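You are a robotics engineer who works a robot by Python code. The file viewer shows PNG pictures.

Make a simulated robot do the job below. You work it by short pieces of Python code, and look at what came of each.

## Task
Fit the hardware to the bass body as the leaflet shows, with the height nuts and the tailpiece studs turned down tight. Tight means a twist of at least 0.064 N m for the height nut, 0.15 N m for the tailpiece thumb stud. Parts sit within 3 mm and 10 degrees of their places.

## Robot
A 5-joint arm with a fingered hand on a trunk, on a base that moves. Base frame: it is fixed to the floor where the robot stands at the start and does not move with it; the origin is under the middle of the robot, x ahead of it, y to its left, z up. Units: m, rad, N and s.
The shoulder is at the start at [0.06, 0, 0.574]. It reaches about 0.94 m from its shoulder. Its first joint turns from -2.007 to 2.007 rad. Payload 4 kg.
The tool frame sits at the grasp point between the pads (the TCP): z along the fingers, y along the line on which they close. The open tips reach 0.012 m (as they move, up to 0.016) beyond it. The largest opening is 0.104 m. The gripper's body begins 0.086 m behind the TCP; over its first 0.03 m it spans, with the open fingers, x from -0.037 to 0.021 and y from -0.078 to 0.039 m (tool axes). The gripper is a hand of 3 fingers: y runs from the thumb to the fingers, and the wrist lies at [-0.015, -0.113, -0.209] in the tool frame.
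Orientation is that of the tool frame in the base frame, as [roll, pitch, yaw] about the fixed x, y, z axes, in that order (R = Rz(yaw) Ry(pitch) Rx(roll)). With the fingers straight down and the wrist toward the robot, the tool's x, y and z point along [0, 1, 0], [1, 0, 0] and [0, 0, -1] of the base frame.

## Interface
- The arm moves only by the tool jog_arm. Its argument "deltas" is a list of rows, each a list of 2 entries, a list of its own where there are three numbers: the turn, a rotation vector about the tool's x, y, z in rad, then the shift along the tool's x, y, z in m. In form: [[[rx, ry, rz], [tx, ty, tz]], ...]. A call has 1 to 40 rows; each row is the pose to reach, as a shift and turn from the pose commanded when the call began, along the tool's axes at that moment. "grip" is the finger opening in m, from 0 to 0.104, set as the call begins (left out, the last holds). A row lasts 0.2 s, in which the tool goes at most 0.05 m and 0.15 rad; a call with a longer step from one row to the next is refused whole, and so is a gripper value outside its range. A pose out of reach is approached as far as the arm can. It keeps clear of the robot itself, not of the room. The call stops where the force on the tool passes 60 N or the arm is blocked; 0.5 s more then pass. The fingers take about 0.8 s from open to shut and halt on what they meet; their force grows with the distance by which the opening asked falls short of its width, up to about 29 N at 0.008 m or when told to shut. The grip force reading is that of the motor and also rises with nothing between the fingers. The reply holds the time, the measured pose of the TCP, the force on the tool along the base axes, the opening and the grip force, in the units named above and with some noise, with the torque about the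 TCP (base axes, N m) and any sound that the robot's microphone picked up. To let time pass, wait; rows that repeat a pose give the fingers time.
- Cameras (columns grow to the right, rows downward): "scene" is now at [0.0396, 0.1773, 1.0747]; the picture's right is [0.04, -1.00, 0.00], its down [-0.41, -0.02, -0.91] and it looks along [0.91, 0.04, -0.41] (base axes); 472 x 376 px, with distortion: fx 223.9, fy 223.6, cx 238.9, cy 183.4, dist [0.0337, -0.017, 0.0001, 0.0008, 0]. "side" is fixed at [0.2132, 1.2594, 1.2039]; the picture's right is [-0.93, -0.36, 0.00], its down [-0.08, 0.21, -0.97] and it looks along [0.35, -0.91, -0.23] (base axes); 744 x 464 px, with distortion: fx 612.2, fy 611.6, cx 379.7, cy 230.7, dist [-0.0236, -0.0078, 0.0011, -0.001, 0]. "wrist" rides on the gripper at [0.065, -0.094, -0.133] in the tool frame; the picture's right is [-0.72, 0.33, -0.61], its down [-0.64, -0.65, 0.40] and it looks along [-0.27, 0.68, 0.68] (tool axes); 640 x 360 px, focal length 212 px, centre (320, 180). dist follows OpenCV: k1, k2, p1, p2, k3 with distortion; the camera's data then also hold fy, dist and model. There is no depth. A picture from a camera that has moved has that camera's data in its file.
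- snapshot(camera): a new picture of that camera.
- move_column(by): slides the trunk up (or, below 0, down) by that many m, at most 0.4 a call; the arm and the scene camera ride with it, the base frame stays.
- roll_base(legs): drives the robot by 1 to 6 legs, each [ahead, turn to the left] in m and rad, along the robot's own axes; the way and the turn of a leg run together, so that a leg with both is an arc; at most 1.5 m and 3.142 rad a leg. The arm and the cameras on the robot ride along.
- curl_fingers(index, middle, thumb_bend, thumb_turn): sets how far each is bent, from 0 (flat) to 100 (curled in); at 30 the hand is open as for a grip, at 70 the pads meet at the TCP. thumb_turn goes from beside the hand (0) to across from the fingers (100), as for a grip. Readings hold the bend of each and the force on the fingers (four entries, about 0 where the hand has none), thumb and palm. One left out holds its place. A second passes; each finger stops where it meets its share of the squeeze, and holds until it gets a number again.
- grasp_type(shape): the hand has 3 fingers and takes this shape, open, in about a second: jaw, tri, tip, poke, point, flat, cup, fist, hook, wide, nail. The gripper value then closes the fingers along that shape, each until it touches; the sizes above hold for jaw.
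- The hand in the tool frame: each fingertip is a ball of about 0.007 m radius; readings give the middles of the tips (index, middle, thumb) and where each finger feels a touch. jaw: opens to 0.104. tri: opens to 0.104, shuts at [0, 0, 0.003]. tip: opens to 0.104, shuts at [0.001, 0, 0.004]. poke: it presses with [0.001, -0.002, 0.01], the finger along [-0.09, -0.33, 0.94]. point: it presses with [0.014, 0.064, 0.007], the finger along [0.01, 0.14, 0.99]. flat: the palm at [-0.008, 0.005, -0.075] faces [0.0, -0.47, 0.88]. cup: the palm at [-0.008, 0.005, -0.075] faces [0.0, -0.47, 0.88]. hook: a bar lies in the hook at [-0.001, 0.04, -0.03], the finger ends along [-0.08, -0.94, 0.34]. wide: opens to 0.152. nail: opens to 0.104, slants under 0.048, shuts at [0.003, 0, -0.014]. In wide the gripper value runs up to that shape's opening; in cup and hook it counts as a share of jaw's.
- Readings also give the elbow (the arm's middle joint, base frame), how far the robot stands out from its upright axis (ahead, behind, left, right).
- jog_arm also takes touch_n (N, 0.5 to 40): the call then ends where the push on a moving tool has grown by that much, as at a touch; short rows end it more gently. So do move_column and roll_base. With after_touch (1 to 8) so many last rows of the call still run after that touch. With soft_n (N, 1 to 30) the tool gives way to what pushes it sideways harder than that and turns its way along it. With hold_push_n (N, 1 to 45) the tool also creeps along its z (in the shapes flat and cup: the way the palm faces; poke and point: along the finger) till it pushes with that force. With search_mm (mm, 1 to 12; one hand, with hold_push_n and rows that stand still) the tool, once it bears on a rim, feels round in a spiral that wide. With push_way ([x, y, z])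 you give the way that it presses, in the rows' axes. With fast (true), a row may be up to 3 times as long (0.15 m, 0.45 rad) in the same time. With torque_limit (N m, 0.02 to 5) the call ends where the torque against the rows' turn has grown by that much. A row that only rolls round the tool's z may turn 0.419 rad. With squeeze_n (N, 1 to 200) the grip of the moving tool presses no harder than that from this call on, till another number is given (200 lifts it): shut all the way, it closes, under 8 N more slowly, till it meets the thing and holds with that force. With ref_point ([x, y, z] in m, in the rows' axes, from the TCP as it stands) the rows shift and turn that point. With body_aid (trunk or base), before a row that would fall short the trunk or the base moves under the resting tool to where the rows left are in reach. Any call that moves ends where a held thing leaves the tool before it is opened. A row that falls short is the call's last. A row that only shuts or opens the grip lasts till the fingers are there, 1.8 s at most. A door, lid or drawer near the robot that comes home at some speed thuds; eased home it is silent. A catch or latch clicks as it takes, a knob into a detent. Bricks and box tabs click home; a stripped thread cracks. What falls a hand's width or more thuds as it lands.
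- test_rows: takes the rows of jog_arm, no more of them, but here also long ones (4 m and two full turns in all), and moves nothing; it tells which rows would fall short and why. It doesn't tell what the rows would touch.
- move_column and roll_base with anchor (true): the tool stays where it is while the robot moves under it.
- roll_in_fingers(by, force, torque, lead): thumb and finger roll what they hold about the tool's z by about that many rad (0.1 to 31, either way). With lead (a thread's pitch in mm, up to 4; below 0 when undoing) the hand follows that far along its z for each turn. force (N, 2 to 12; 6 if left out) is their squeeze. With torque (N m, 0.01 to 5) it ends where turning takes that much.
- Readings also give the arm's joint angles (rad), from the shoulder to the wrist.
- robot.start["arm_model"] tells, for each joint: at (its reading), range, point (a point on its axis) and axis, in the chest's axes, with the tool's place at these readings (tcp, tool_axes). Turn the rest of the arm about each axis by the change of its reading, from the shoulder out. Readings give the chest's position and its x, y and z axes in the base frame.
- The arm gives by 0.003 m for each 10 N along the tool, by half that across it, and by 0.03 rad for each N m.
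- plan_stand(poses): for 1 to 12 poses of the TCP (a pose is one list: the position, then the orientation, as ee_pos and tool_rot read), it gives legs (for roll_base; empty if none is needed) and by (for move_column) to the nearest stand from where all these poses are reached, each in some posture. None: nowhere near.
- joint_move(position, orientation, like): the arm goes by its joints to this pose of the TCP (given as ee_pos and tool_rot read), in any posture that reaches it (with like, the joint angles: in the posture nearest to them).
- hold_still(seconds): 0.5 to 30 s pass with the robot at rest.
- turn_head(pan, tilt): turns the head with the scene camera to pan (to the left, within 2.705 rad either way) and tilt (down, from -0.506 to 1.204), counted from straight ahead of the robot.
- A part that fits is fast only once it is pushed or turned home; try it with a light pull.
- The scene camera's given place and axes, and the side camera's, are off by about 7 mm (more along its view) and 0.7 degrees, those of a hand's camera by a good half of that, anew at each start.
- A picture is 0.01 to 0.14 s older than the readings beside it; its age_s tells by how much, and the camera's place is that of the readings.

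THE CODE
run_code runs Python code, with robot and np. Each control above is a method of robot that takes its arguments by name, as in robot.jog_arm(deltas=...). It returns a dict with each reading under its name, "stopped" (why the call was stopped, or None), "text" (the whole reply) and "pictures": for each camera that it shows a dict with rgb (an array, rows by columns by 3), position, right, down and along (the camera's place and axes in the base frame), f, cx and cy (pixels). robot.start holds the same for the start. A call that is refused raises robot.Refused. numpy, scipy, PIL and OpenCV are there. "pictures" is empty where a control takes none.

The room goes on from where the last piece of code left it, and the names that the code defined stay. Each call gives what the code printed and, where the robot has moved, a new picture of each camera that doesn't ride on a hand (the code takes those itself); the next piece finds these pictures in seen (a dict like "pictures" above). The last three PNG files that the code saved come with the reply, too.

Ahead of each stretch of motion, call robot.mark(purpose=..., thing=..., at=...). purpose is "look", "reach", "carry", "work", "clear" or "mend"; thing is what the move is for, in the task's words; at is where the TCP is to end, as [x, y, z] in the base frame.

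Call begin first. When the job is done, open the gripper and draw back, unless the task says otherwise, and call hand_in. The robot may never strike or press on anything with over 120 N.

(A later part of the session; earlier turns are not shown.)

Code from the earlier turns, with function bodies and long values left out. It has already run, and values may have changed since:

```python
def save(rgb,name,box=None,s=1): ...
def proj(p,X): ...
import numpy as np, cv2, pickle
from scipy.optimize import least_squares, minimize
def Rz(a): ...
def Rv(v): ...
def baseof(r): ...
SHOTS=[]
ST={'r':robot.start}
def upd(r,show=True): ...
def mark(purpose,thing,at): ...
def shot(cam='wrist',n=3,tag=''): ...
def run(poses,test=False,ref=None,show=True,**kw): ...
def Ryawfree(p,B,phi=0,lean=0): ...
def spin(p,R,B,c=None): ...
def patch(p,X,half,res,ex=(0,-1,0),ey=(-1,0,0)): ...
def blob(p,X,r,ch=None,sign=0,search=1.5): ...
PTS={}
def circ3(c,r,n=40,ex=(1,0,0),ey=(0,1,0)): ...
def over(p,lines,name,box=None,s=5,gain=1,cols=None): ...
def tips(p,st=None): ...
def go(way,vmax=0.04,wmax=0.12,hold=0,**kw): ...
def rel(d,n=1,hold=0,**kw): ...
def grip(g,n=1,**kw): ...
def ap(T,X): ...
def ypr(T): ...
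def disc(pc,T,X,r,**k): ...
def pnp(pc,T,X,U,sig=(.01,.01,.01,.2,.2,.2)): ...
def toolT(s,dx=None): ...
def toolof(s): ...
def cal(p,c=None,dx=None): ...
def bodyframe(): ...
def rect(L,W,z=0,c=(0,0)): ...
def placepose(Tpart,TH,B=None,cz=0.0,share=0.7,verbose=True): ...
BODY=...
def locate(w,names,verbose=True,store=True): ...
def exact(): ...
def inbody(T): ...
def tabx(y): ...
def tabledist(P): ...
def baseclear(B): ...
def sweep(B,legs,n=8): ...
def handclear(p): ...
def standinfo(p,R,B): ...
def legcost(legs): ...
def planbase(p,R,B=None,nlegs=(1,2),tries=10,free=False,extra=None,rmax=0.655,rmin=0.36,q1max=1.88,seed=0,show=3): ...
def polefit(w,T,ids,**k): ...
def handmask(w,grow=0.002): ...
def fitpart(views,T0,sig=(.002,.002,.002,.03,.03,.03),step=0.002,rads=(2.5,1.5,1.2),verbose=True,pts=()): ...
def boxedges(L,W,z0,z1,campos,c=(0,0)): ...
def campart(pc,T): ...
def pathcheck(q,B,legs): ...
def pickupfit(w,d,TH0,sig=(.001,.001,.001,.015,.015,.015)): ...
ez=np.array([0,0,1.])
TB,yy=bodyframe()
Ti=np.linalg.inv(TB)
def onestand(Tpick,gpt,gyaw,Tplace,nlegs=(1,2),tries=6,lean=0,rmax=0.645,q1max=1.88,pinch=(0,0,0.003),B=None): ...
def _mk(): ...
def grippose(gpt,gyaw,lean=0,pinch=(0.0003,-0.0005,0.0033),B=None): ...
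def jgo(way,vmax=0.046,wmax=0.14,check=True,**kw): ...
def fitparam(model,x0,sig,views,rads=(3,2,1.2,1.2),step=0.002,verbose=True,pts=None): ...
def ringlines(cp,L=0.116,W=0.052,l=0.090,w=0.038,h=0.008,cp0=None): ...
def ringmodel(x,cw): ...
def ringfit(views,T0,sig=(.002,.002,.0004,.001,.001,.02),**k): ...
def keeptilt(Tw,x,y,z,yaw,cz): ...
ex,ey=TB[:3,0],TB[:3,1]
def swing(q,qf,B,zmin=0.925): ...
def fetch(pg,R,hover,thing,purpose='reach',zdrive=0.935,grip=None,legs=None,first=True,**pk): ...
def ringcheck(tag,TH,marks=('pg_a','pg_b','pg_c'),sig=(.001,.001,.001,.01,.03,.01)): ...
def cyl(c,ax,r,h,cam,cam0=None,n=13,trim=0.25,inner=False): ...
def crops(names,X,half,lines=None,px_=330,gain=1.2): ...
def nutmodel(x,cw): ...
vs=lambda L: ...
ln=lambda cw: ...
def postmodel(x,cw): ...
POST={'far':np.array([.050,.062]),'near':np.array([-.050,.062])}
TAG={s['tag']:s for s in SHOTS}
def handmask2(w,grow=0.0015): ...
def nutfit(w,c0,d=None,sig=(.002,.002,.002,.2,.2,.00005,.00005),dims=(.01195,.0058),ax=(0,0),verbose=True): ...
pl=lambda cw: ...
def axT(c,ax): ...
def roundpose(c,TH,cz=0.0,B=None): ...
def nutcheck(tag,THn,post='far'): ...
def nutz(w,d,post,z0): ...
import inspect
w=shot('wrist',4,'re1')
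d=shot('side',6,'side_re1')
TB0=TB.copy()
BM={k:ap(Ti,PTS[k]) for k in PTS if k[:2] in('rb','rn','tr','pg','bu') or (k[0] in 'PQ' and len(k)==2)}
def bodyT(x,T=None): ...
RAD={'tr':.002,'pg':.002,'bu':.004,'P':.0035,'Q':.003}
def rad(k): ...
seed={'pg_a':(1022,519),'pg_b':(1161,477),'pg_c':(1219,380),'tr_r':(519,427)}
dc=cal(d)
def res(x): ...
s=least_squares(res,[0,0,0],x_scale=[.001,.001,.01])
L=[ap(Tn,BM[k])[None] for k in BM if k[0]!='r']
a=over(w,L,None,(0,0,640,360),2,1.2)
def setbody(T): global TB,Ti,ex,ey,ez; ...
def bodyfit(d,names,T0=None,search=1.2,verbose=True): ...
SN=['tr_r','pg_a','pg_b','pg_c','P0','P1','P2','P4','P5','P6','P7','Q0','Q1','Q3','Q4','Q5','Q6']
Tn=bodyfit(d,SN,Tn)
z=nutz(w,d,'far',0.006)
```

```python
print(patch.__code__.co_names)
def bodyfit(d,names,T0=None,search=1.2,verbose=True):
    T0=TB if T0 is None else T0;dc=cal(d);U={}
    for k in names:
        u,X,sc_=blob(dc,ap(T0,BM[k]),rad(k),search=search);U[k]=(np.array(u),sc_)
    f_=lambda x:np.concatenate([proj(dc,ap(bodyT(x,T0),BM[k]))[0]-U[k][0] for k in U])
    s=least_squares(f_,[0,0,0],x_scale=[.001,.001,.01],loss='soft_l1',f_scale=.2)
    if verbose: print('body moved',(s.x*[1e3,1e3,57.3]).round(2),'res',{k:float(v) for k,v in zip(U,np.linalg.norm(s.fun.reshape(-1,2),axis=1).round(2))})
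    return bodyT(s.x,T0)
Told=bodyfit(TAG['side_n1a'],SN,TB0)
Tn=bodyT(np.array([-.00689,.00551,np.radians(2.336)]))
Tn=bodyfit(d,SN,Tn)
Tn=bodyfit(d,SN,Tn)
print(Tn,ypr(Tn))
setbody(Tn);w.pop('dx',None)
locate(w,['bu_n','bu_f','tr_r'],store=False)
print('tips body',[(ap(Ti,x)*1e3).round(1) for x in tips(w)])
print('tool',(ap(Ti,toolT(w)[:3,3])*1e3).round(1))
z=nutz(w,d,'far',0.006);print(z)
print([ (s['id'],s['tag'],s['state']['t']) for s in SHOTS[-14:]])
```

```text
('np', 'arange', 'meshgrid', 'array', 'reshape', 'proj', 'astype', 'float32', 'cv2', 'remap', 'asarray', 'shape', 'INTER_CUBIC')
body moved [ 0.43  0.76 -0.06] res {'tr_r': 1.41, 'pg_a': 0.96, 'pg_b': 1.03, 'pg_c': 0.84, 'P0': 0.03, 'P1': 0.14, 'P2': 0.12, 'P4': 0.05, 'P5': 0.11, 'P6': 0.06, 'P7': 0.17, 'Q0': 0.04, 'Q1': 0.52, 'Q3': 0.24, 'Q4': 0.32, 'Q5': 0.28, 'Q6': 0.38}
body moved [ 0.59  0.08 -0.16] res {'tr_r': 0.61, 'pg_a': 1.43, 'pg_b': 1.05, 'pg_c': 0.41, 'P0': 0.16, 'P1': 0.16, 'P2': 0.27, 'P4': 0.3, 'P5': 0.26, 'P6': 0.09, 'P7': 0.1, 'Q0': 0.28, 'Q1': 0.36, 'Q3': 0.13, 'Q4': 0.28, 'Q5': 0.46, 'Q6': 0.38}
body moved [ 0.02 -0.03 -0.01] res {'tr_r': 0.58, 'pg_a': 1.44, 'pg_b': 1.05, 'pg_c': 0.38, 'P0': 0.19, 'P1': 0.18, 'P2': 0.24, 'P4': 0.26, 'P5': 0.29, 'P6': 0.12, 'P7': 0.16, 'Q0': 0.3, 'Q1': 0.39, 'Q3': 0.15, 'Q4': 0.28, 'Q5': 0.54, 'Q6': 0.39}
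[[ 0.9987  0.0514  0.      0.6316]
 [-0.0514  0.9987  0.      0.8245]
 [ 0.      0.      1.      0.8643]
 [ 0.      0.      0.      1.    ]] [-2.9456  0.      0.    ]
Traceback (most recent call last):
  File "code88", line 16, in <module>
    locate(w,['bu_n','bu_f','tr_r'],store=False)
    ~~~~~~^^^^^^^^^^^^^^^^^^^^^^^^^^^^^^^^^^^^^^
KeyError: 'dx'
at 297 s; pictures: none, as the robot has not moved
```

```python
def cent(p,u,v,rx,ry,sign,ch=None,it=4):
    im=np.asarray(p['rgb'],np.float32);g=im.mean(2) if ch is None else im@np.array(ch,np.float32)
    for _ in range(it):
        xs=np.linspace(-1.6,1.6,33);X,Y=np.meshgrid(xs,xs);r=np.hypot(X,Y)
        P=cv2.remap(g,(u+X*rx).astype(np.float32),(v+Y*ry).astype(np.float32),cv2.INTER_CUBIC)
        m=(r>1.15)&(r<1.55);A=np.c_[np.ones(m.sum()),X[m],Y[m]];co=np.linalg.lstsq(A,P[m],rcond=None)[0]
        D=sign*(P-co[0]-co[1]*X-co[2]*Y);D=np.clip(D-0.25*D[r<1.1].max(),0,None)*(r<1.15)
        u+=rx*(D*X).sum()/D.sum();v+=ry*(D*Y).sum()/D.sum()
    return np.array([u,v])
def sidemarks(d,T,names):
    dc=cal(d);U={}
    for k in names:
        X=ap(T,BM[k]);u=proj(dc,X)[0];c=proj(dc,circ3(X,rad(k))) if False else None
        t=np.linspace(0,6.283,24);c=proj(dc,X+rad(k)*np.c_[np.cos(t),np.sin(t),0*t]);rx,ry=np.ptp(c,axis=0)/2+1.2
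        if k[0]=='P': U[k]=cent(d,*u,rx,ry,1)
        elif k[0]=='Q': U[k]=cent(d,*u,rx,ry,1,ch=[1,0,-1])
        else: U[k]=cent(d,*u,rx+.3,ry+.3,-1)
    return U
SN=['tr_r','pg_a','pg_b','pg_c','P0','P1','P2','P4','P5','P6','P7','Q0','Q1','Q3','Q4','Q5','Q6']
d0=TAG['side_n1a'];U0=sidemarks(d0,TB0,[k for k in BM if k[0] not in 'rb'])
BIAS={k:U0[k]-proj(cal(d0),ap(TB0,BM[k]))[0] for k in U0};print({k:v.round(2) for k,v in BIAS.items()})
def bodyfit(d,names,T0=None,verbose=True,bias=1):
    T0=TB if T0 is None else T0;dc=cal(d);U=sidemarks(d,T0,names)
    f_=lambda x:np.concatenate([proj(dc,ap(bodyT(x,T0),BM[k]))[0]+bias*BIAS[k]-U[k] for k in U])
    s=least_squares(f_,[0,0,0],x_scale=[.001,.001,.01],loss='soft_l1',f_scale=.15)
    if verbose: print('body moved',(s.x*[1e3,1e3,57.3]).round(2),'res',{k:float(v) for k,v in zip(U,np.linalg.norm(s.fun.reshape(-1,2),axis=1).round(2))})
    return bodyT(s.x,T0)
Tn=bodyfit(d,SN,Tn);Tn=bodyfit(d,SN,Tn);print(Tn,ypr(Tn))
setbody(Tn);w['dx']=np.zeros(6)
locate(w,['bu_n','bu_f','tr_r'],store=False)
print('tips body',[(ap(Ti,x)*1e3).round(1) for x in tips(w)])
print('tool',(ap(Ti,toolT(w)[:3,3])*1e3).round(1))
z=nutz(w,d,'far',0.006);print(z)
print([ (s['id'],s['tag'],s['state']['t']) for s in SHOTS[-14:]])
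```

```text
{'tr_l': array([ 0.1, -0. ]), 'tr_r': array([0.05, 0.04]), 'pg_a': array([0.05, 0.04]), 'pg_b': array([0.02, 0.05]), 'pg_c': array([ 0.01, -0.05]), 'P0': array([-0.79,  0.34]), 'P1': array([-0.94,  0.41]), 'P2': array([-0.89,  0.32]), 'P3': array([-1.07,  0.46]), 'P4': array([-0.87,  0.29]), 'P5': array([-0.88,  0.35]), 'P6': array([-0.79,  0.34]), 'P7': array([-0.98,  0.32]), 'Q0': array([-0.1 ,  0.25]), 'Q1': array([-0.48,  0.34]), 'Q2': array([-0.41,  0.26]), 'Q3': array([-0.49,  0.38]), 'Q4': array([-0.37,  0.19]), 'Q5': array([-0.47,  0.43]), 'Q6': array([-0.47,  0.19]), 'Q7': array([-0.68,  0.27])}
body moved [-0.41 -0.69  0.11] res {'tr_r': 0.26, 'pg_a': 0.37, 'pg_b': 0.34, 'pg_c': 0.26, 'P0': 0.22, 'P1': 0.25, 'P2': 0.29, 'P4': 0.19, 'P5': 0.31, 'P6': 0.11, 'P7': 0.2, 'Q0': 0.15, 'Q1': 0.25, 'Q3': 0.08, 'Q4': 0.23, 'Q5': 0.13, 'Q6': 0.28}
body moved [ 0. -0. -0.] res {'tr_r': 0.26, 'pg_a': 0.37, 'pg_b': 0.34, 'pg_c': 0.27, 'P0': 0.22, 'P1': 0.25, 'P2': 0.28, 'P4': 0.19, 'P5': 0.32, 'P6': 0.1, 'P7': 0.2, 'Q0': 0.15, 'Q1': 0.26, 'Q3': 0.08, 'Q4': 0.22, 'Q5': 0.13, 'Q6': 0.28}
[[ 0.9988  0.0495  0.      0.6311]
 [-0.0495  0.9988  0.      0.8238]
 [ 0.      0.      1.      0.8643]
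 [ 0.      0.      0.      1.    ]] [-2.8376  0.      0.    ]
     bu_n [-0.4  0.7] 138
     bu_f [-0.4  0.8] 105
     tr_r [-0.4  0.1] 46
   located 3 dx [-0.67  0.15  0.27] res 0.37
tips body [array([91. , 66.7, 11.6]), array([70.5, 42.9, 45.2]), array([43.4, 39.6, 14.1])]
tool [69.2 51.1 -2. ]
   n 208 med px 0.36 x [7.53] +- [0.07]
0.007530477048272602
[(86, 'side_n1f', 171.1), (87, 'n1g', 172.8), (88, 'side_n1g', 172.8), (89, 'n1h', 176.0), (90, 'side_n1h', 176.0), (91, 'n1i', 178.4), (92, 'side_n1i', 178.4), (93, 'n1j', 209.3), (94, 'side_n1j', 209.3), (95, 'n1k', 296.9), (96, 'side_n1k', 296.9), (97, 're1', 296.9), (98, 'side_re1', 296.9), (99, 'scene_re1', 296.9)]
at 297 s; pictures: b.png
```

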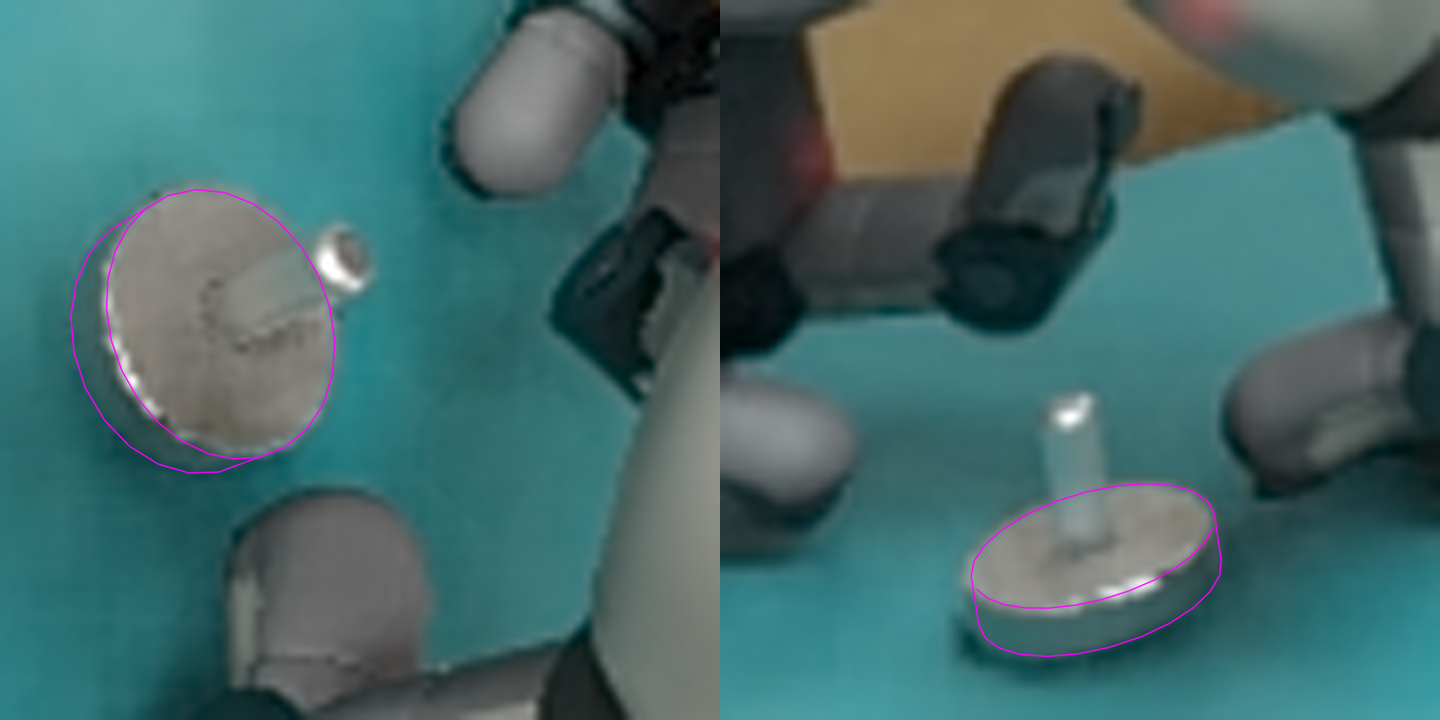

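```python
S={s['tag']:s for s in SHOTS}
Ti0=np.linalg.inv(TB0)
for t in ['n1h','n1i','n1j']:
    st=S[t]['state'];print(t,toolT(S[t])[:3,3].round(4),[(ap(Ti0,x)*1e3).round(1) for x in tips(S[t])],st['finger_gap'],st['contact_force'],st['torque'],st['finger forces'],st['bend'])
print(toolT(w)[:3,3])
a=crops([S['side_n1i'],S['side_n1j']],ap(TB0,[.05,.062,.014]),0.05,None,px_=720,gain=1.6);save(a,'a.png')
a=crops([S['side_n1a'],S['side_ra9']],ap(TB0,[.05,.062,.010]),0.025,None,px_=720,gain=1.3);save(a,'b.png')
print(robot.start['arm_model'])
```

```text
n1h [0.6936 0.8759 0.8666] [array([64.5, 70.8, 14.1]), array([57.3, 48.8, 55.4]), array([34.5, 54.8, 18.6])] 0.0176 [0.0, 1.0, 0.7] [-0.01, 0.01, 0.03] [3.2, 0.1, 0.1, 0.0, 4.1, 0.1] [72.0, 98.0, 50.0, 100.0]
n1i [0.6956 0.8744 0.8609] [array([70.7, 74. , 10.3]), array([53.6, 50.5, 42.8]), array([31.1, 49.2, 10.2])] 0.0305 [-1.0, 0.5, 0.2] [0.02, 0.01, 0.03] [0.0, 0.0, 0.0, 0.0, 0.0, 0.0] [70.0, 93.0, 50.0, 100.0]
n1j [0.6954 0.875  0.8604] [array([64.4, 79.2,  9.8]), array([55.3, 50.2, 47.5]), array([36.7, 47.7,  9.9])] 0.0244 [0.2, -0.3, 0.3] [-0.01, 0.0, 0.0] [0.1, 0.1, 0.0, 0.0, 0.1, 0.1] [71.0, 95.0, 50.0, 100.0]
[0.7028 0.8714 0.8623]
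{'at': [-1.2315, -0.30997, 0.0, 1.23918, 0.0, 1.06744, 0.04259], 'range': [[-1.95477, 1.95477], [-0.31416, 2.70526], [0.0, 0.0], [0.03491, 2.56563], [0.0, 0.0], [-2.00713, 2.00713], [-3.00197, 3.00197]], 'point': [[0.06, -0.0001, -0.0999], [0.06, -0.0001, 0.0001], [0.0497, -0.0294, 0.097], [0.0374, -0.0642, 0.3347], [0.0602, 0.0005, 0.4325], [0.1245, 0.1826, 0.5769], [0.1458, 0.2427, 0.5479]], 'axis': [[0.0, 0.0001, -1.0], [-0.943, 0.3329, 0.0001], [0.0, 0.0, 0.0], [-0.943, 0.3329, 0.0001], [0.0, 0.0, 0.0], [-0.943, 0.3329, 0.0001], [0.3031, 0.8588, -0.413]], 'slides': [False, False, False, False, False, False, False], 'tcp': [0.1755, 0.3768, 0.4481], 'tool_axes': [[-0.9363, 0.3492, 0.0388], [0.3242, 0.8163, 0.4781], [0.1352, 0.4602, -0.8774]]}
at 297 s; pictures: a.png, b.png
```

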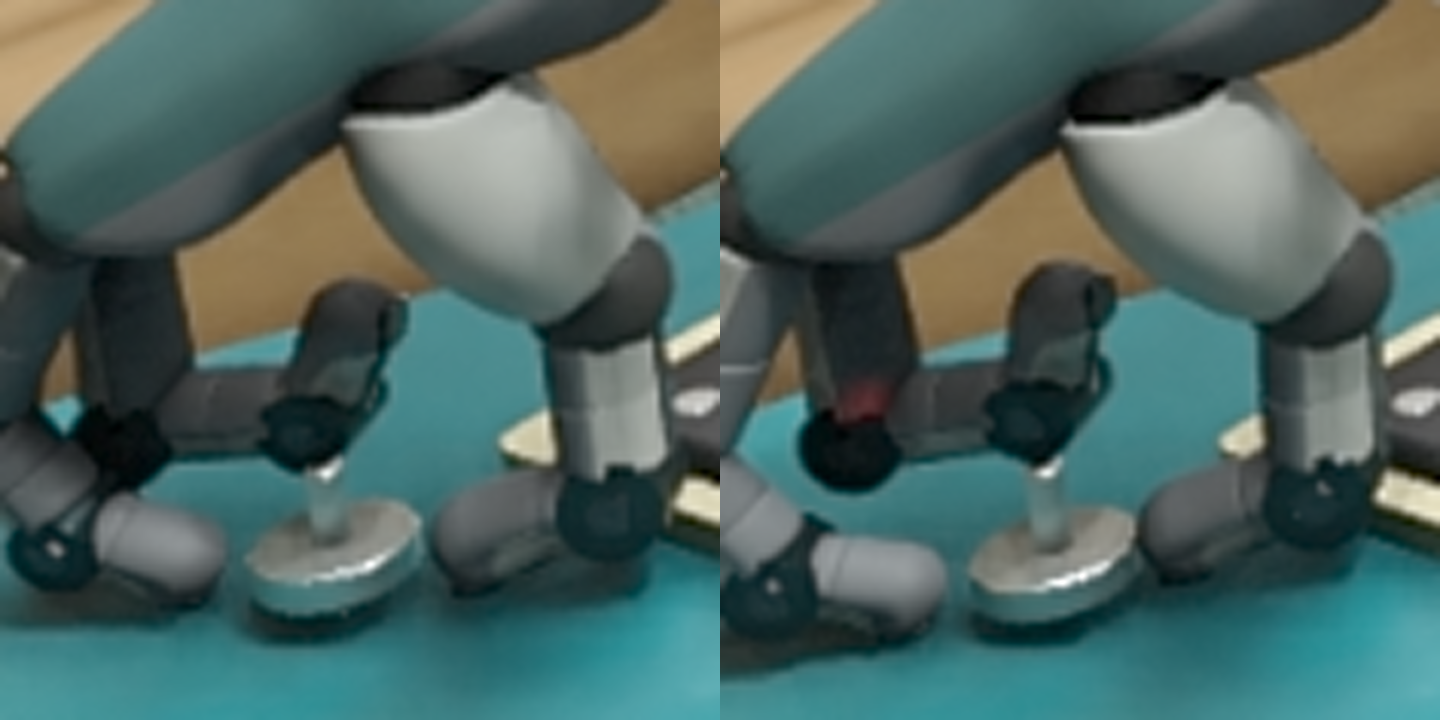

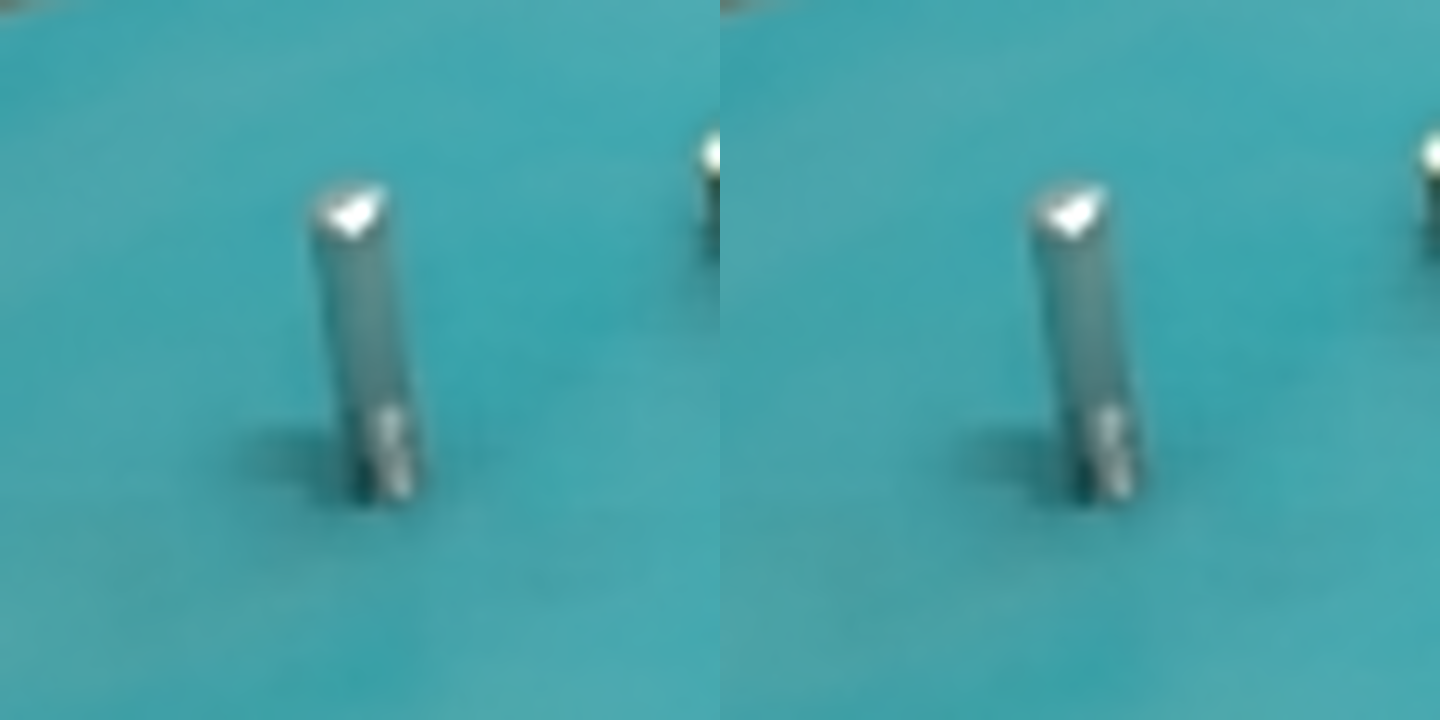

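```python
r=robot.snapshot(camera='scene');print(r.keys());print(r['text'])
T=[robot.snapshot(camera='scene').get('torque') for _ in range(5)];print(T)
for s in SHOTS:
    st=s['state']
    if s['cam']=='wrist' and st.get('shape') in('tip','nail'): print(s['tag'],st['shape'],st['finger_gap'],st['fingertips'],st['torque'],st['contact_force'])
```

```text
dict_keys(['stopped', 'text', 'taken', 'pictures'])
taken
[None, None, None, None, None]
bp2 tip 0.0986 [[0.0009, 0.058, 0.0028], [-0.0093, -0.0051, -0.0452], [0.0005, -0.0587, 0.0021]] [-0.02, 0.02, 0.0] [-0.3, -0.3, 1.0]
bp3 tip 0.0967 [[0.001, 0.0544, 0.0032], [-0.0097, -0.0036, -0.0459], [0.0001, -0.0566, 0.0032]] [0.01, -0.02, 0.01] [0.2, -0.2, -0.1]
bp4 tip 0.0967 [[0.001, 0.0544, 0.0032], [-0.0097, -0.0036, -0.0459], [0.0001, -0.0566, 0.0032]] [-0.02, -0.04, 0.03] [0.2, -0.1, 0.1]
bp5 tip 0.0927 [[-0.0003, 0.0492, 0.005], [-0.009, -0.0033, -0.052], [0.0, -0.0509, 0.0044]] [0.01, 0.14, 0.0] [-0.3, 0.3, 1.8]
bp6 tip 0.0921 [[-0.0003, 0.0492, 0.005], [-0.0085, -0.0017, -0.0582], [0.0, -0.0509, 0.0044]] [-0.02, 0.0, -0.02] [-0.4, 0.3, -1.3]
bp7 tip 0.0921 [[-0.0003, 0.0492, 0.005], [-0.0085, -0.0017, -0.0582], [0.0, -0.0509, 0.0044]] [-0.02, 0.02, -0.02] [0.0, -0.3, -1.2]
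bp8 tip 0.0921 [[-0.0003, 0.0492, 0.005], [-0.0085, -0.0017, -0.0582], [0.0, -0.0509, 0.0044]] [-0.03, -0.05, -0.01] [-0.3, -0.2, -2.4]
bp9 tip 0.0921 [[-0.0003, 0.0492, 0.005], [-0.0085, -0.0017, -0.0582], [0.0, -0.0509, 0.0044]] [-0.01, 0.03, 0.02] [-0.3, 0.4, 0.4]
bp10 tip 0.0951 [[0.0003, 0.0559, 0.004], [-0.0092, -0.004, -0.047], [0.0004, -0.0568, 0.0021]] [0.01, 0.02, 0.01] [-0.6, 0.7, -0.2]
cp1 tip 0.0475 [[-0.0001, 0.0309, 0.0034], [-0.0092, -0.004, -0.047], [0.0006, -0.0314, 0.0028]] [0.03, 0.01, -0.01] [-0.2, 0.0, -0.2]
cp2 tip 0.0466 [[-0.0003, 0.0302, 0.0044], [-0.0092, -0.004, -0.047], [0.0005, -0.031, 0.0029]] [0.0, 0.0, -0.01] [-0.1, 0.0, 0.0]
cp3 tip 0.0319 [[0.0003, 0.0222, 0.0041], [-0.0092, -0.0023, -0.0585], [0.0002, -0.0248, 0.0032]] [0.03, 0.02, -0.02] [0.0, -0.4, -2.1]
cp4 tip 0.0318 [[0.0003, 0.0222, 0.0041], [-0.0093, -0.0026, -0.0595], [-0.0001, -0.0235, 0.0026]] [0.03, 0.04, 0.05] [1.2, -0.5, -0.6]
cp5 tip 0.0318 [[0.0003, 0.0222, 0.0041], [-0.0093, -0.0026, -0.0595], [0.0008, -0.0256, 0.0034]] [0.01, 0.03, -0.04] [-0.8, 0.2, -2.2]
cp6 tip 0.0319 [[0.0003, 0.0222, 0.0041], [-0.0093, -0.0026, -0.0595], [0.0008, -0.0253, 0.0027]] [-0.01, 0.04, -0.01] [0.9, -0.6, 1.0]
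cp7 tip 0.0319 [[0.0003, 0.0222, 0.0041], [-0.0093, -0.0026, -0.0595], [-0.0003, -0.0243, 0.003]] [0.02, -0.05, -0.06] [-0.8, 0.8, 1.9]
cp8 tip 0.0474 [[-0.0011, 0.0309, 0.0039], [-0.0092, -0.002, -0.0486], [-0.0002, -0.0323, 0.0031]] [0.0, -0.03, -0.04] [0.1, 0.1, 0.2]
rb1 tip 0.0654 [[-0.0002, 0.0397, 0.0041], [-0.0092, -0.002, -0.0486], [-0.0003, -0.0407, 0.0021]] [0.0, 0.04, -0.02] [-0.2, 1.0, -0.6]
rb2 tip 0.0643 [[0.0001, 0.0388, 0.0041], [-0.0092, -0.002, -0.0486], [-0.0001, -0.0395, 0.0035]] [-0.02, 0.0, 0.02] [-0.1, 0.7, 0.3]
rb3 tip 0.0482 [[-0.0001, 0.0302, 0.0041], [-0.0089, -0.0031, -0.059], [0.0001, -0.0328, 0.003]] [-0.01, 0.01, -0.02] [-0.4, -0.8, 0.6]
rb4 tip 0.0483 [[-0.0001, 0.0302, 0.0041], [-0.0095, -0.0019, -0.0594], [0.0004, -0.0325, 0.0031]] [-0.02, 0.03, -0.01] [-0.9, 0.4, -0.2]
rb5 tip 0.0486 [[0.0016, 0.0306, 0.0044], [-0.0095, -0.0019, -0.0594], [0.0004, -0.0325, 0.0031]] [-0.01, -0.01, 0.05] [0.0, 1.0, 1.5]
rb6 tip 0.0484 [[0.0016, 0.0306, 0.0044], [-0.0095, -0.0019, -0.0594], [0.0004, -0.0325, 0.0031]] [0.02, 0.0, 0.0] [0.3, -0.4, 0.0]
rb7 tip 0.0484 [[0.0005, 0.0314, 0.0033], [-0.0095, -0.0019, -0.0594], [0.0004, -0.0325, 0.0031]] [0.01, 0.02, 0.06] [0.7, 0.2, 1.3]
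rb8 tip 0.0485 [[0.0005, 0.0314, 0.0033], [-0.0095, -0.0019, -0.0594], [-0.0009, -0.0316, 0.0024]] [-0.18, 0.0, -0.05] [-2.7, 1.8, 10.4]
rb9 tip 0.0381 [[0.0001, 0.0249, 0.0038], [-0.0084, -0.0032, -0.0537], [0.0011, -0.0249, 0.0019]] [0.06, -0.01, -0.03] [1.1, 3.0, 0.3]
rb10 tip 0.0393 [[-0.0005, 0.0254, 0.0042], [-0.0094, -0.0028, -0.0575], [-0.0019, -0.0236, 0.0023]] [0.02, -0.07, -0.11] [-4.4, 1.1, 20.8]
rb11 tip 0.0687 [[0.0002, 0.0403, 0.0043], [-0.0086, -0.0044, -0.0472], [0.0008, -0.0415, 0.0036]] [-0.02, 0.01, -0.04] [-0.6, -0.7, -1.6]
ra1 tip 0.0667 [[-0.0002, 0.0395, 0.0049], [-0.0086, -0.0044, -0.0472], [0.0008, -0.0389, 0.0029]] [-0.02, -0.01, 0.05] [-0.2, 0.6, 0.4]
ra2 tip 0.0667 [[-0.0002, 0.0395, 0.0049], [-0.0086, -0.0044, -0.0472], [0.0008, -0.0389, 0.0029]] [0.02, 0.03, 0.0] [0.1, -0.4, 0.3]
ra3 tip 0.0488 [[0.0, 0.0321, 0.0044], [-0.009, -0.0019, -0.0588], [0.0001, -0.0324, 0.0032]] [-0.02, -0.03, -0.01] [-0.5, 0.1, 0.0]
ra4 tip 0.0485 [[0.0, 0.0321, 0.0044], [-0.009, -0.0019, -0.0588], [-0.0011, -0.0319, 0.0032]] [0.0, -0.02, 0.0] [0.4, -0.1, -0.9]
ra5 tip 0.0485 [[0.0, 0.0321, 0.0044], [-0.009, -0.0019, -0.0588], [-0.0002, -0.0319, 0.0029]] [0.0, -0.02, 0.02] [-0.4, 0.2, 0.0]
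ra6 tip 0.0483 [[0.0, 0.0321, 0.0044], [-0.009, -0.0019, -0.0588], [-0.0002, -0.0319, 0.0029]] [0.01, -0.03, 0.03] [-1.6, 0.0, 2.2]
ra7 tip 0.0328 [[0.0003, 0.0231, 0.0049], [-0.0096, -0.004, -0.0482], [0.0008, -0.0241, 0.0018]] [0.0, -0.01, 0.01] [0.1, 0.1, 0.2]
ra8 tip 0.0381 [[0.0, 0.025, 0.0034], [-0.0092, -0.0034, -0.0469], [-0.001, -0.0261, 0.0028]] [0.05, -0.07, -0.01] [-0.5, 0.2, 19.8]
ra9 tip 0.0433 [[-0.0001, 0.0301, 0.004], [-0.0094, -0.0033, -0.046], [0.0001, -0.0314, 0.003]] [-0.01, -0.01, -0.03] [0.1, 0.5, 0.5]
n1a nail 0.0345 [[0.0018, 0.024, -0.0139], [-0.0094, -0.0033, -0.046], [0.0019, -0.0258, -0.0154]] [0.03, 0.02, 0.01] [0.6, -1.2, 0.0]
n1b nail 0.0316 [[0.0024, 0.0225, -0.0151], [-0.0094, -0.0033, -0.046], [0.0014, -0.0232, -0.0156]] [0.03, -0.01, -0.01] [-0.6, -0.1, 0.1]
n1c nail 0.0316 [[0.0024, 0.0225, -0.0151], [-0.0094, -0.0033, -0.046], [0.0016, -0.0243, -0.0145]] [-0.02, 0.0, 0.01] [0.5, -0.4, 2.0]
n1d nail 0.0182 [[0.0037, 0.0157, -0.0127], [-0.0082, -0.0037, -0.0523], [0.0032, -0.0185, -0.0151]] [0.01, -0.06, 0.01] [-0.2, -0.5, 3.4]
n1e nail 0.0179 [[0.0037, 0.0157, -0.0127], [-0.0096, -0.0028, -0.0542], [0.0017, -0.0185, -0.015]] [0.01, 0.02, -0.01] [0.1, -0.5, -0.2]
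n1f nail 0.0176 [[0.0037, 0.0157, -0.0127], [-0.0096, -0.0028, -0.0542], [0.0017, -0.0185, -0.015]] [-0.01, 0.0, 0.0] [-0.7, 0.3, 0.3]
n1g nail 0.0176 [[0.0037, 0.0157, -0.0127], [-0.0096, -0.0028, -0.0542], [0.0017, -0.0185, -0.015]] [-0.01, 0.05, -0.05] [0.3, 0.2, -0.4]
n1h nail 0.0176 [[0.0037, 0.0157, -0.0127], [-0.0096, -0.0028, -0.0542], [0.0017, -0.0185, -0.015]] [-0.01, 0.01, 0.03] [0.0, 1.0, 0.7]
n1i nail 0.0305 [[0.0021, 0.0226, -0.0136], [-0.0087, -0.0043, -0.0462], [0.002, -0.0241, -0.0136]] [0.02, 0.01, 0.03] [-1.0, 0.5, 0.2]
n1j nail 0.0244 [[0.0091, 0.0199, -0.0136], [-0.0104, -0.0031, -0.0515], [-0.0029, -0.0203, -0.0139]] [-0.01, 0.0, 0.0] [0.2, -0.3, 0.3]
n1k nail 0.0412 [[0.0015, 0.0266, -0.0138], [-0.0088, -0.0035, -0.047], [0.0033, -0.0282, -0.016]] [0.0, -0.01, -0.04] [-1.0, 1.2, 0.0]
re1 nail 0.0412 [[0.0015, 0.0266, -0.0138], [-0.0088, -0.0035, -0.047], [0.0033, -0.0282, -0.016]] [0.0, -0.01, -0.04] [-1.0, 1.2, 0.0]
at 297 s; pictures: none, as the robot has not moved
```

```python
PT=np.array([0.0003,-0.0005,0.0033])
def pinchpose(c,phi=0,lean=0,pin=PT,B=None):
    B=baseof(ST['r']) if B is None else B
    p=np.array(c,float)
    for _ in range(3):
        R=Ryawfree(p,B,phi,lean);R=R[0] if isinstance(R,tuple) else R
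        p=c-R@pin
    return p,R
c=ap(TB,[*POST['far'],0.028])
p,R=pinchpose(c);print(p,R,exact())
mark('mend','height nut',p)
p0,R0=exact()
go([(p0*.6+p*.4+[0,0,0.006],R0),(p,R)],vmax=0.015)
upd(robot.grasp_type(shape='tip'))
w=shot('wrist',4,'n1m');d=shot('side',6,'side_n1m');locate(w,['bu_n','bu_f','tr_r'],store=False)
print('pinch body',(ap(Ti@toolT(w),PT)*1e3).round(1),[(ap(Ti,x)*1e3).round(1) for x in tips(w)])
save(w['rgb'],'a.png',None,2);save(d['rgb'],'b.png',(0,340,200,464),6)
```

```text
[0.6847 0.8832 0.8956] [[-0.4756  0.8796  0.    ]
 [ 0.8796  0.4756  0.    ]
 [ 0.      0.     -1.    ]] (array([0.7028, 0.8714, 0.8623]), array([[-0.4805,  0.877 ,  0.0056],
       [ 0.8767,  0.4805, -0.0249],
       [-0.0246, -0.007 , -0.9997]]))
t 298.5 F [0.3, 0.5, -0.8] T [0.0, -0.01, -0.03] gap 0.0404 gf 0.1 ff [0.0, 0.0, 0.0, 0.1, 0.0] q [ 0.862  0.386  1.775  0.33  -0.003] B [0.1575 0.5291 1.36   0.9723]
   at [0.6834 0.8838 0.8967] err mm [-1.368   0.5847  1.1627] deg [ 0.0088 -0.3009  0.376 ]
t 299.4 F [0.4, 0.4, 0.7] T [0.01, 0.01, -0.02] gap 0.0961 gf 0.0 ff [0.0, 0.0, 0.0, 0.0, 0.0] q [ 0.862  0.386  1.775  0.33  -0.003] B [0.1575 0.5291 1.36   0.9723]
     bu_n [-0.6  0.5] 138
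     bu_f [-0.4  0.6] 95
     tr_r [-0.3  0. ] 45
   located 3 dx [-0.67  0.35  0.36] res 0.07
pinch body [49.3 62.2 28.8] [array([98. , 92. , 29.4]), array([51.3, 52.9, 79.1]), array([-0.3, 32.4, 29.1])]
at 300 s; pictures: scene, side, a.png, b.png
```

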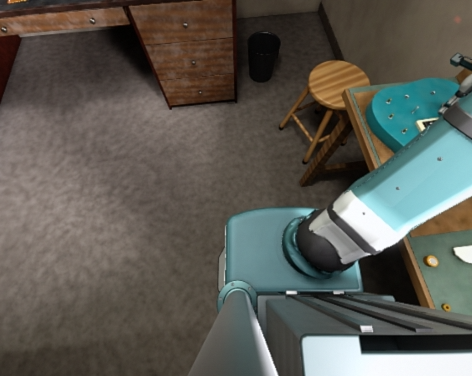

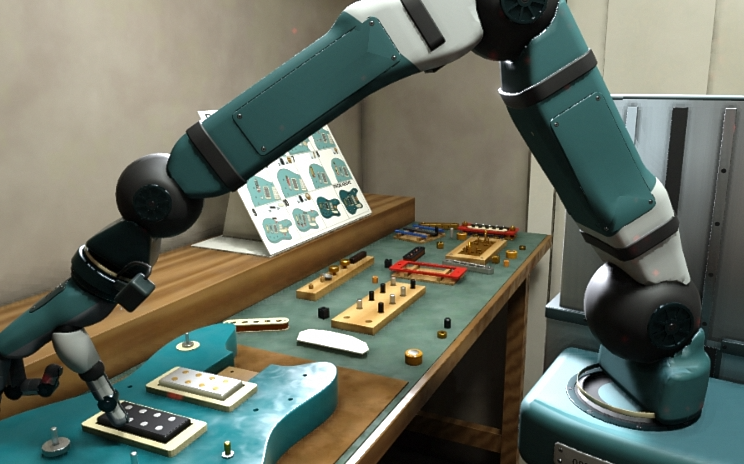

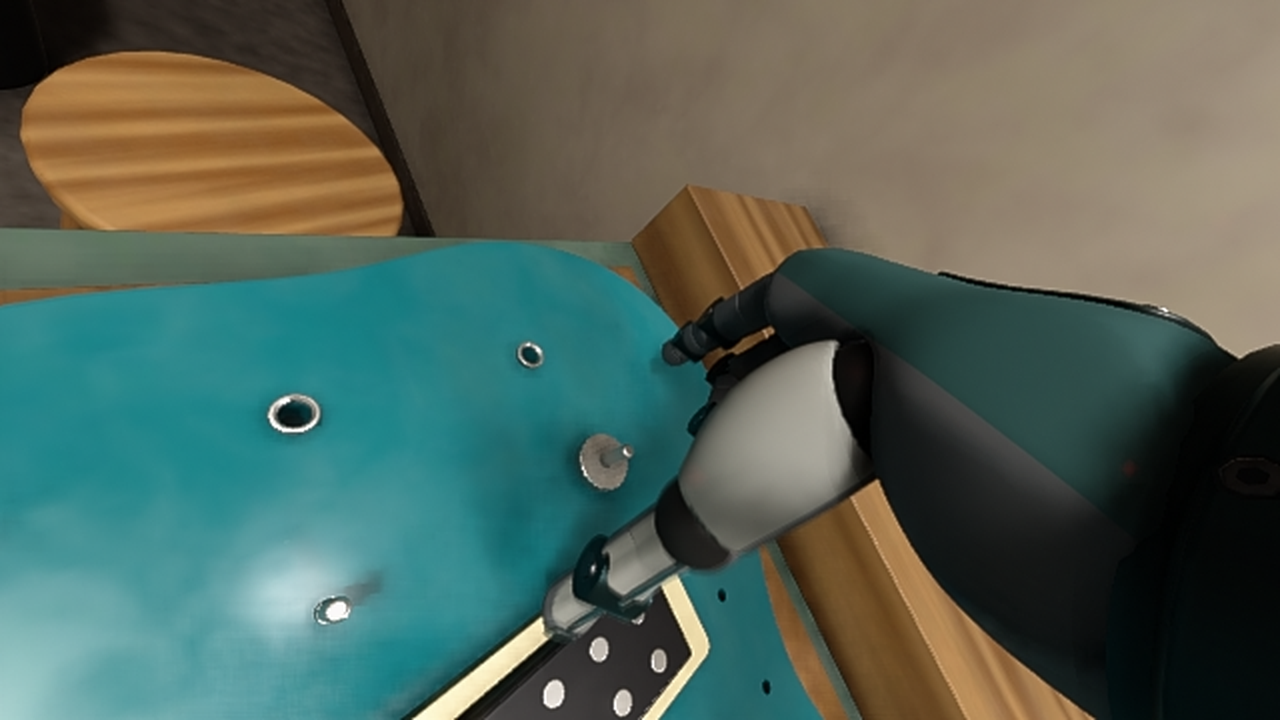

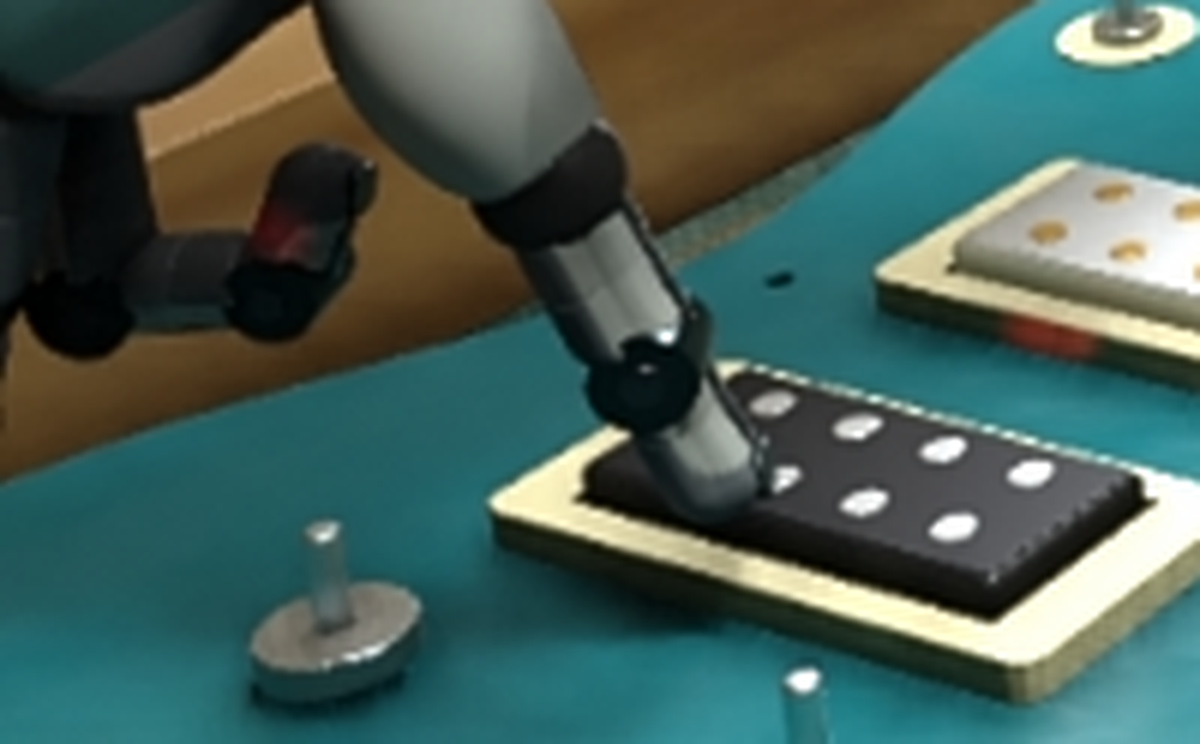

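```python
c=ap(TB,[*POST['far'],0.0050]);p,R=pinchpose(c)
mark('mend','height nut',p+[0,0,.003])
p0,R0=exact()
poses=[(p0+(p-p0)*[min(1,2*k),min(1,2*k),k],R) for k in [.15,.35,.55,.68,.76,.82,.87,.91,.95,1]]
r=run(poses,ref=exact(),grip=0.031,touch_n=2)
w=shot('wrist',4,'n1n');d=shot('side',6,'side_n1n');locate(w,['bu_n','bu_f'],store=False)
print('pinch body',(ap(Ti@toolT(w),PT)*1e3).round(1),[(ap(Ti,x)*1e3).round(1) for x in tips(w)],r['stopped'])
print(nutz(w,d,'far',0.0075))
```

```text
t 302.1 F [-0.6, -1.0, 1.4] T [0.04, 0.0, 0.0] gap 0.0301 gf 0.0 ff [1.2, 0.0, 0.0, 0.1, 0.1] q [0.864 0.419 1.785 0.293 0.005] B [0.1574 0.529  1.36   0.9723]
   >> touch: [[0.0034, 0.0241, 0.0121], -, -] | stopped in row 8: the force on the tool changed by as much as was asked; the commanded pose now lies on the row's line, as far along as the tool got
   err mm [-0.9318  1.1703  5.4155] rot deg [ 0.1311  0.2396 -0.0843]
     bu_n [-0.3  0.8] 142
     bu_f [0.3 0.9] 98
   located 2 dx [-0.7   0.03  0.77] res 0.12
pinch body [50.5 62.   9.8] [array([70.1, 74. ,  9.1]), array([52.3, 52.7, 59.3]), array([31.3, 49.8, 10.5])] stopped in row 8: the force on the tool changed by as much as was asked; the commanded pose now lies on the row's line, as far along as the tool got
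   n 188 med px 0.37 x [7.66] +- [0.07]
0.007656419803884741
at 302 s; pictures: scene, side, b.png
```

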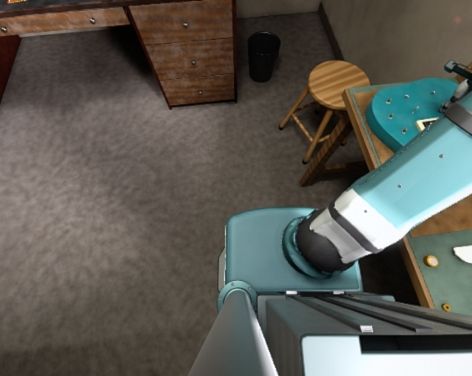

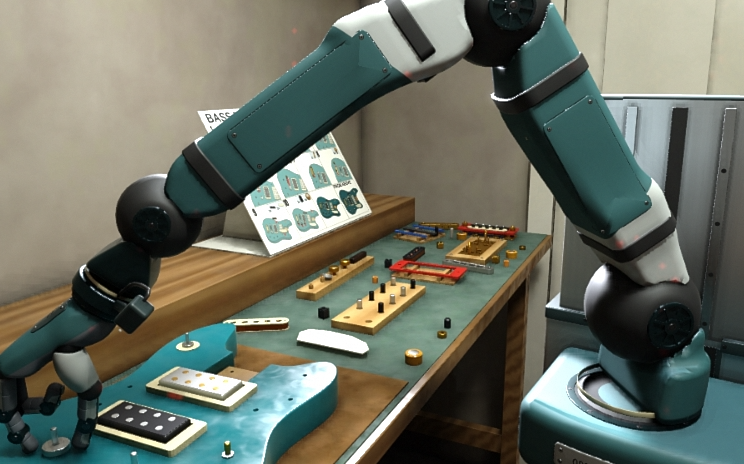

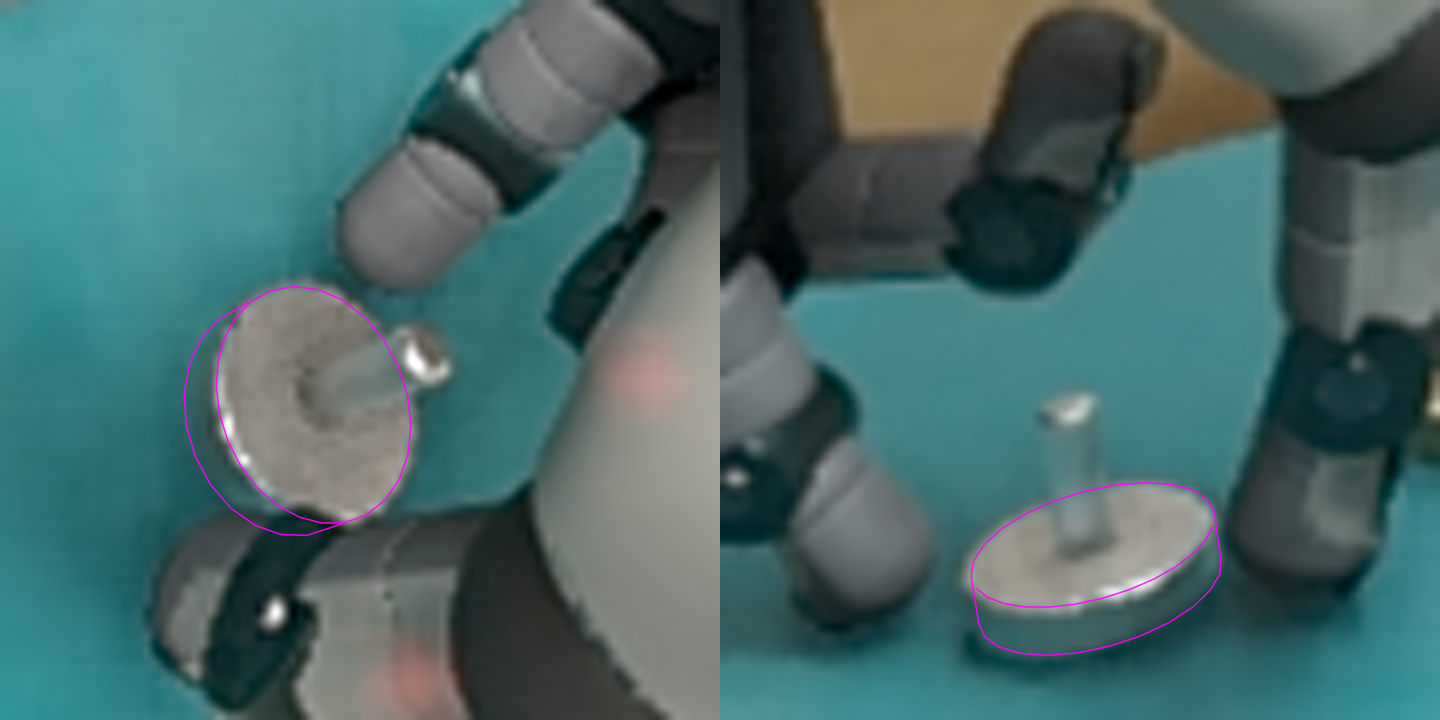

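```python
p0,R0=exact();c0=p0+R0@PT
Rl=R0@Rv([np.radians(1.5),0,0]);print((Rl@np.array([0,-.02,0]))[2],(R0@np.array([0,-.02,0]))[2])
if (Rl@np.array([0,-.02,0]))[2]>(R0@np.array([0,-.02,0]))[2]: Rl=R0@Rv([-np.radians(1.5),0,0])
c=c0+[0,0,-0.0008];p=c-Rl@PT
mark('work','height nut',p)
r=run([(p,Rl)],ref=exact())
r=upd(robot.roll_in_fingers(by=7.5,force=8,lead=0.05));print(r['text'])
w=shot('wrist',4,'n1o');d=shot('side',6,'side_n1o');bodyfit(d,['tr_r','pg_a','pg_b','pg_c','Q0','Q3','Q4','P0','P4']);locate(w,['bu_n','bu_f'],store=False)
print('pinch body',(ap(Ti@toolT(w),PT)*1e3).round(1),[(ap(Ti,x)*1e3).round(1) for x in tips(w)],r['stopped'])
print(nutz(w,d,'far',0.0065))
```

```text
0.0005612044961645685 3.768192211353732e-05
t 302.8 F [0.2, -0.4, 3.5] T [-0.06, 0.07, 0.0] gap 0.0309 gf 0.0 ff [0.1, 0.1, 0.0, 0.1, 3.4] q [0.862 0.41  1.808 0.255 0.007] B [0.1573 0.5289 1.36   0.9723]
   >> touch: [-, -, [0.0037, -0.0264, 0.0118]]
   err mm [-1.6259  1.104   1.4695] rot deg [-0.0794  0.1332 -0.0783]
t 330.4 F [-0.3, -0.1, 3.6] T [-0.01, 0.01, 0.01] gap 0.0205 gf 8.4 ff [8.0, 0.1, 0.1, 0.0, 9.5] q [0.862 0.408 1.812 0.25  0.007] B [0.1572 0.5289 1.36   0.9723]
   >> mean force: [-0.34, -0.39, 3.81] | touch: [[0.0011, 0.0126, 0.0052], -, [0.0009, -0.0129, 0.0052]] | fingers rolled: 6.702 | strokes: 10 | stopped: the wrist has no room to roll
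t: 330.4
ee_pos: [0.6832, 0.8842, 0.878]
tool_rot: [3.118, -0.005, 2.063]
contact_force: [-0.3, -0.1, 3.6]
mean force: [-0.34, -0.39, 3.81]
torque: [-0.01, 0.01, 0.01]
finger_gap: 0.0205
grip_force: 8.4
shape: tip
bend: [63.0, 100.0, 62.0, 100.0]
finger forces: [8.0, 0.1, 0.1, 0.0, 9.5, 0.1]
fingertips: [[-0.0001, 0.0154, 0.0046], [-0.0083, -0.0034, -0.0592], [0.0014, -0.0168, 0.0018]]
touch: [[0.0011, 0.0126, 0.0052], -, [0.0009, -0.0129, 0.0052]]
joint angles: [0.862, 0.408, 0.0, 1.812, 0.0, 0.25, 0.007]
elbow: [0.3222, 0.6687, 1.2704]
trunk travel left (down, up): [-0.485, 0.505]
robot x, y, heading: [0.157, 0.531, 1.361]
stands out: [0.497, 0.286, 0.326, 0.485]
chest position: [0.1572, 0.5289, 0.9723]
chest axes: [[0.2092, 0.9779, 0.0002], [-0.9779, 0.2092, -0.0002], [-0.0003, -0.0002, 1.0]]
head pan, tilt: [0.002, 1.203]
fingers rolled: 6.702
strokes: 10
stopped: the wrist has no room to roll
body moved [-0.05  0.21 -0.01] res {'tr_r': 0.17, 'pg_a': 0.26, 'pg_b': 0.24, 'pg_c': 0.19, 'Q0': 0.1, 'Q3': 0.12, 'Q4': 0.17, 'P0': 0.3, 'P4': 0.3}
     bu_n [-0.8  1.3] 146
     bu_f [-0.4  1.4] 96
   located 2 dx [-1.46  0.21  0.47] res 0.13
pinch body [49.4 62.1  9.5] [array([63.3, 69.9,  8.6]), array([50.2, 52.2, 71.9]), array([34.9, 54.6, 10.6])] the wrist has no room to roll
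   n 136 med px 0.39 x [7.52] +- [0.08]
0.007519963145953397
at 330 s; pictures: scene, side, b.png
```

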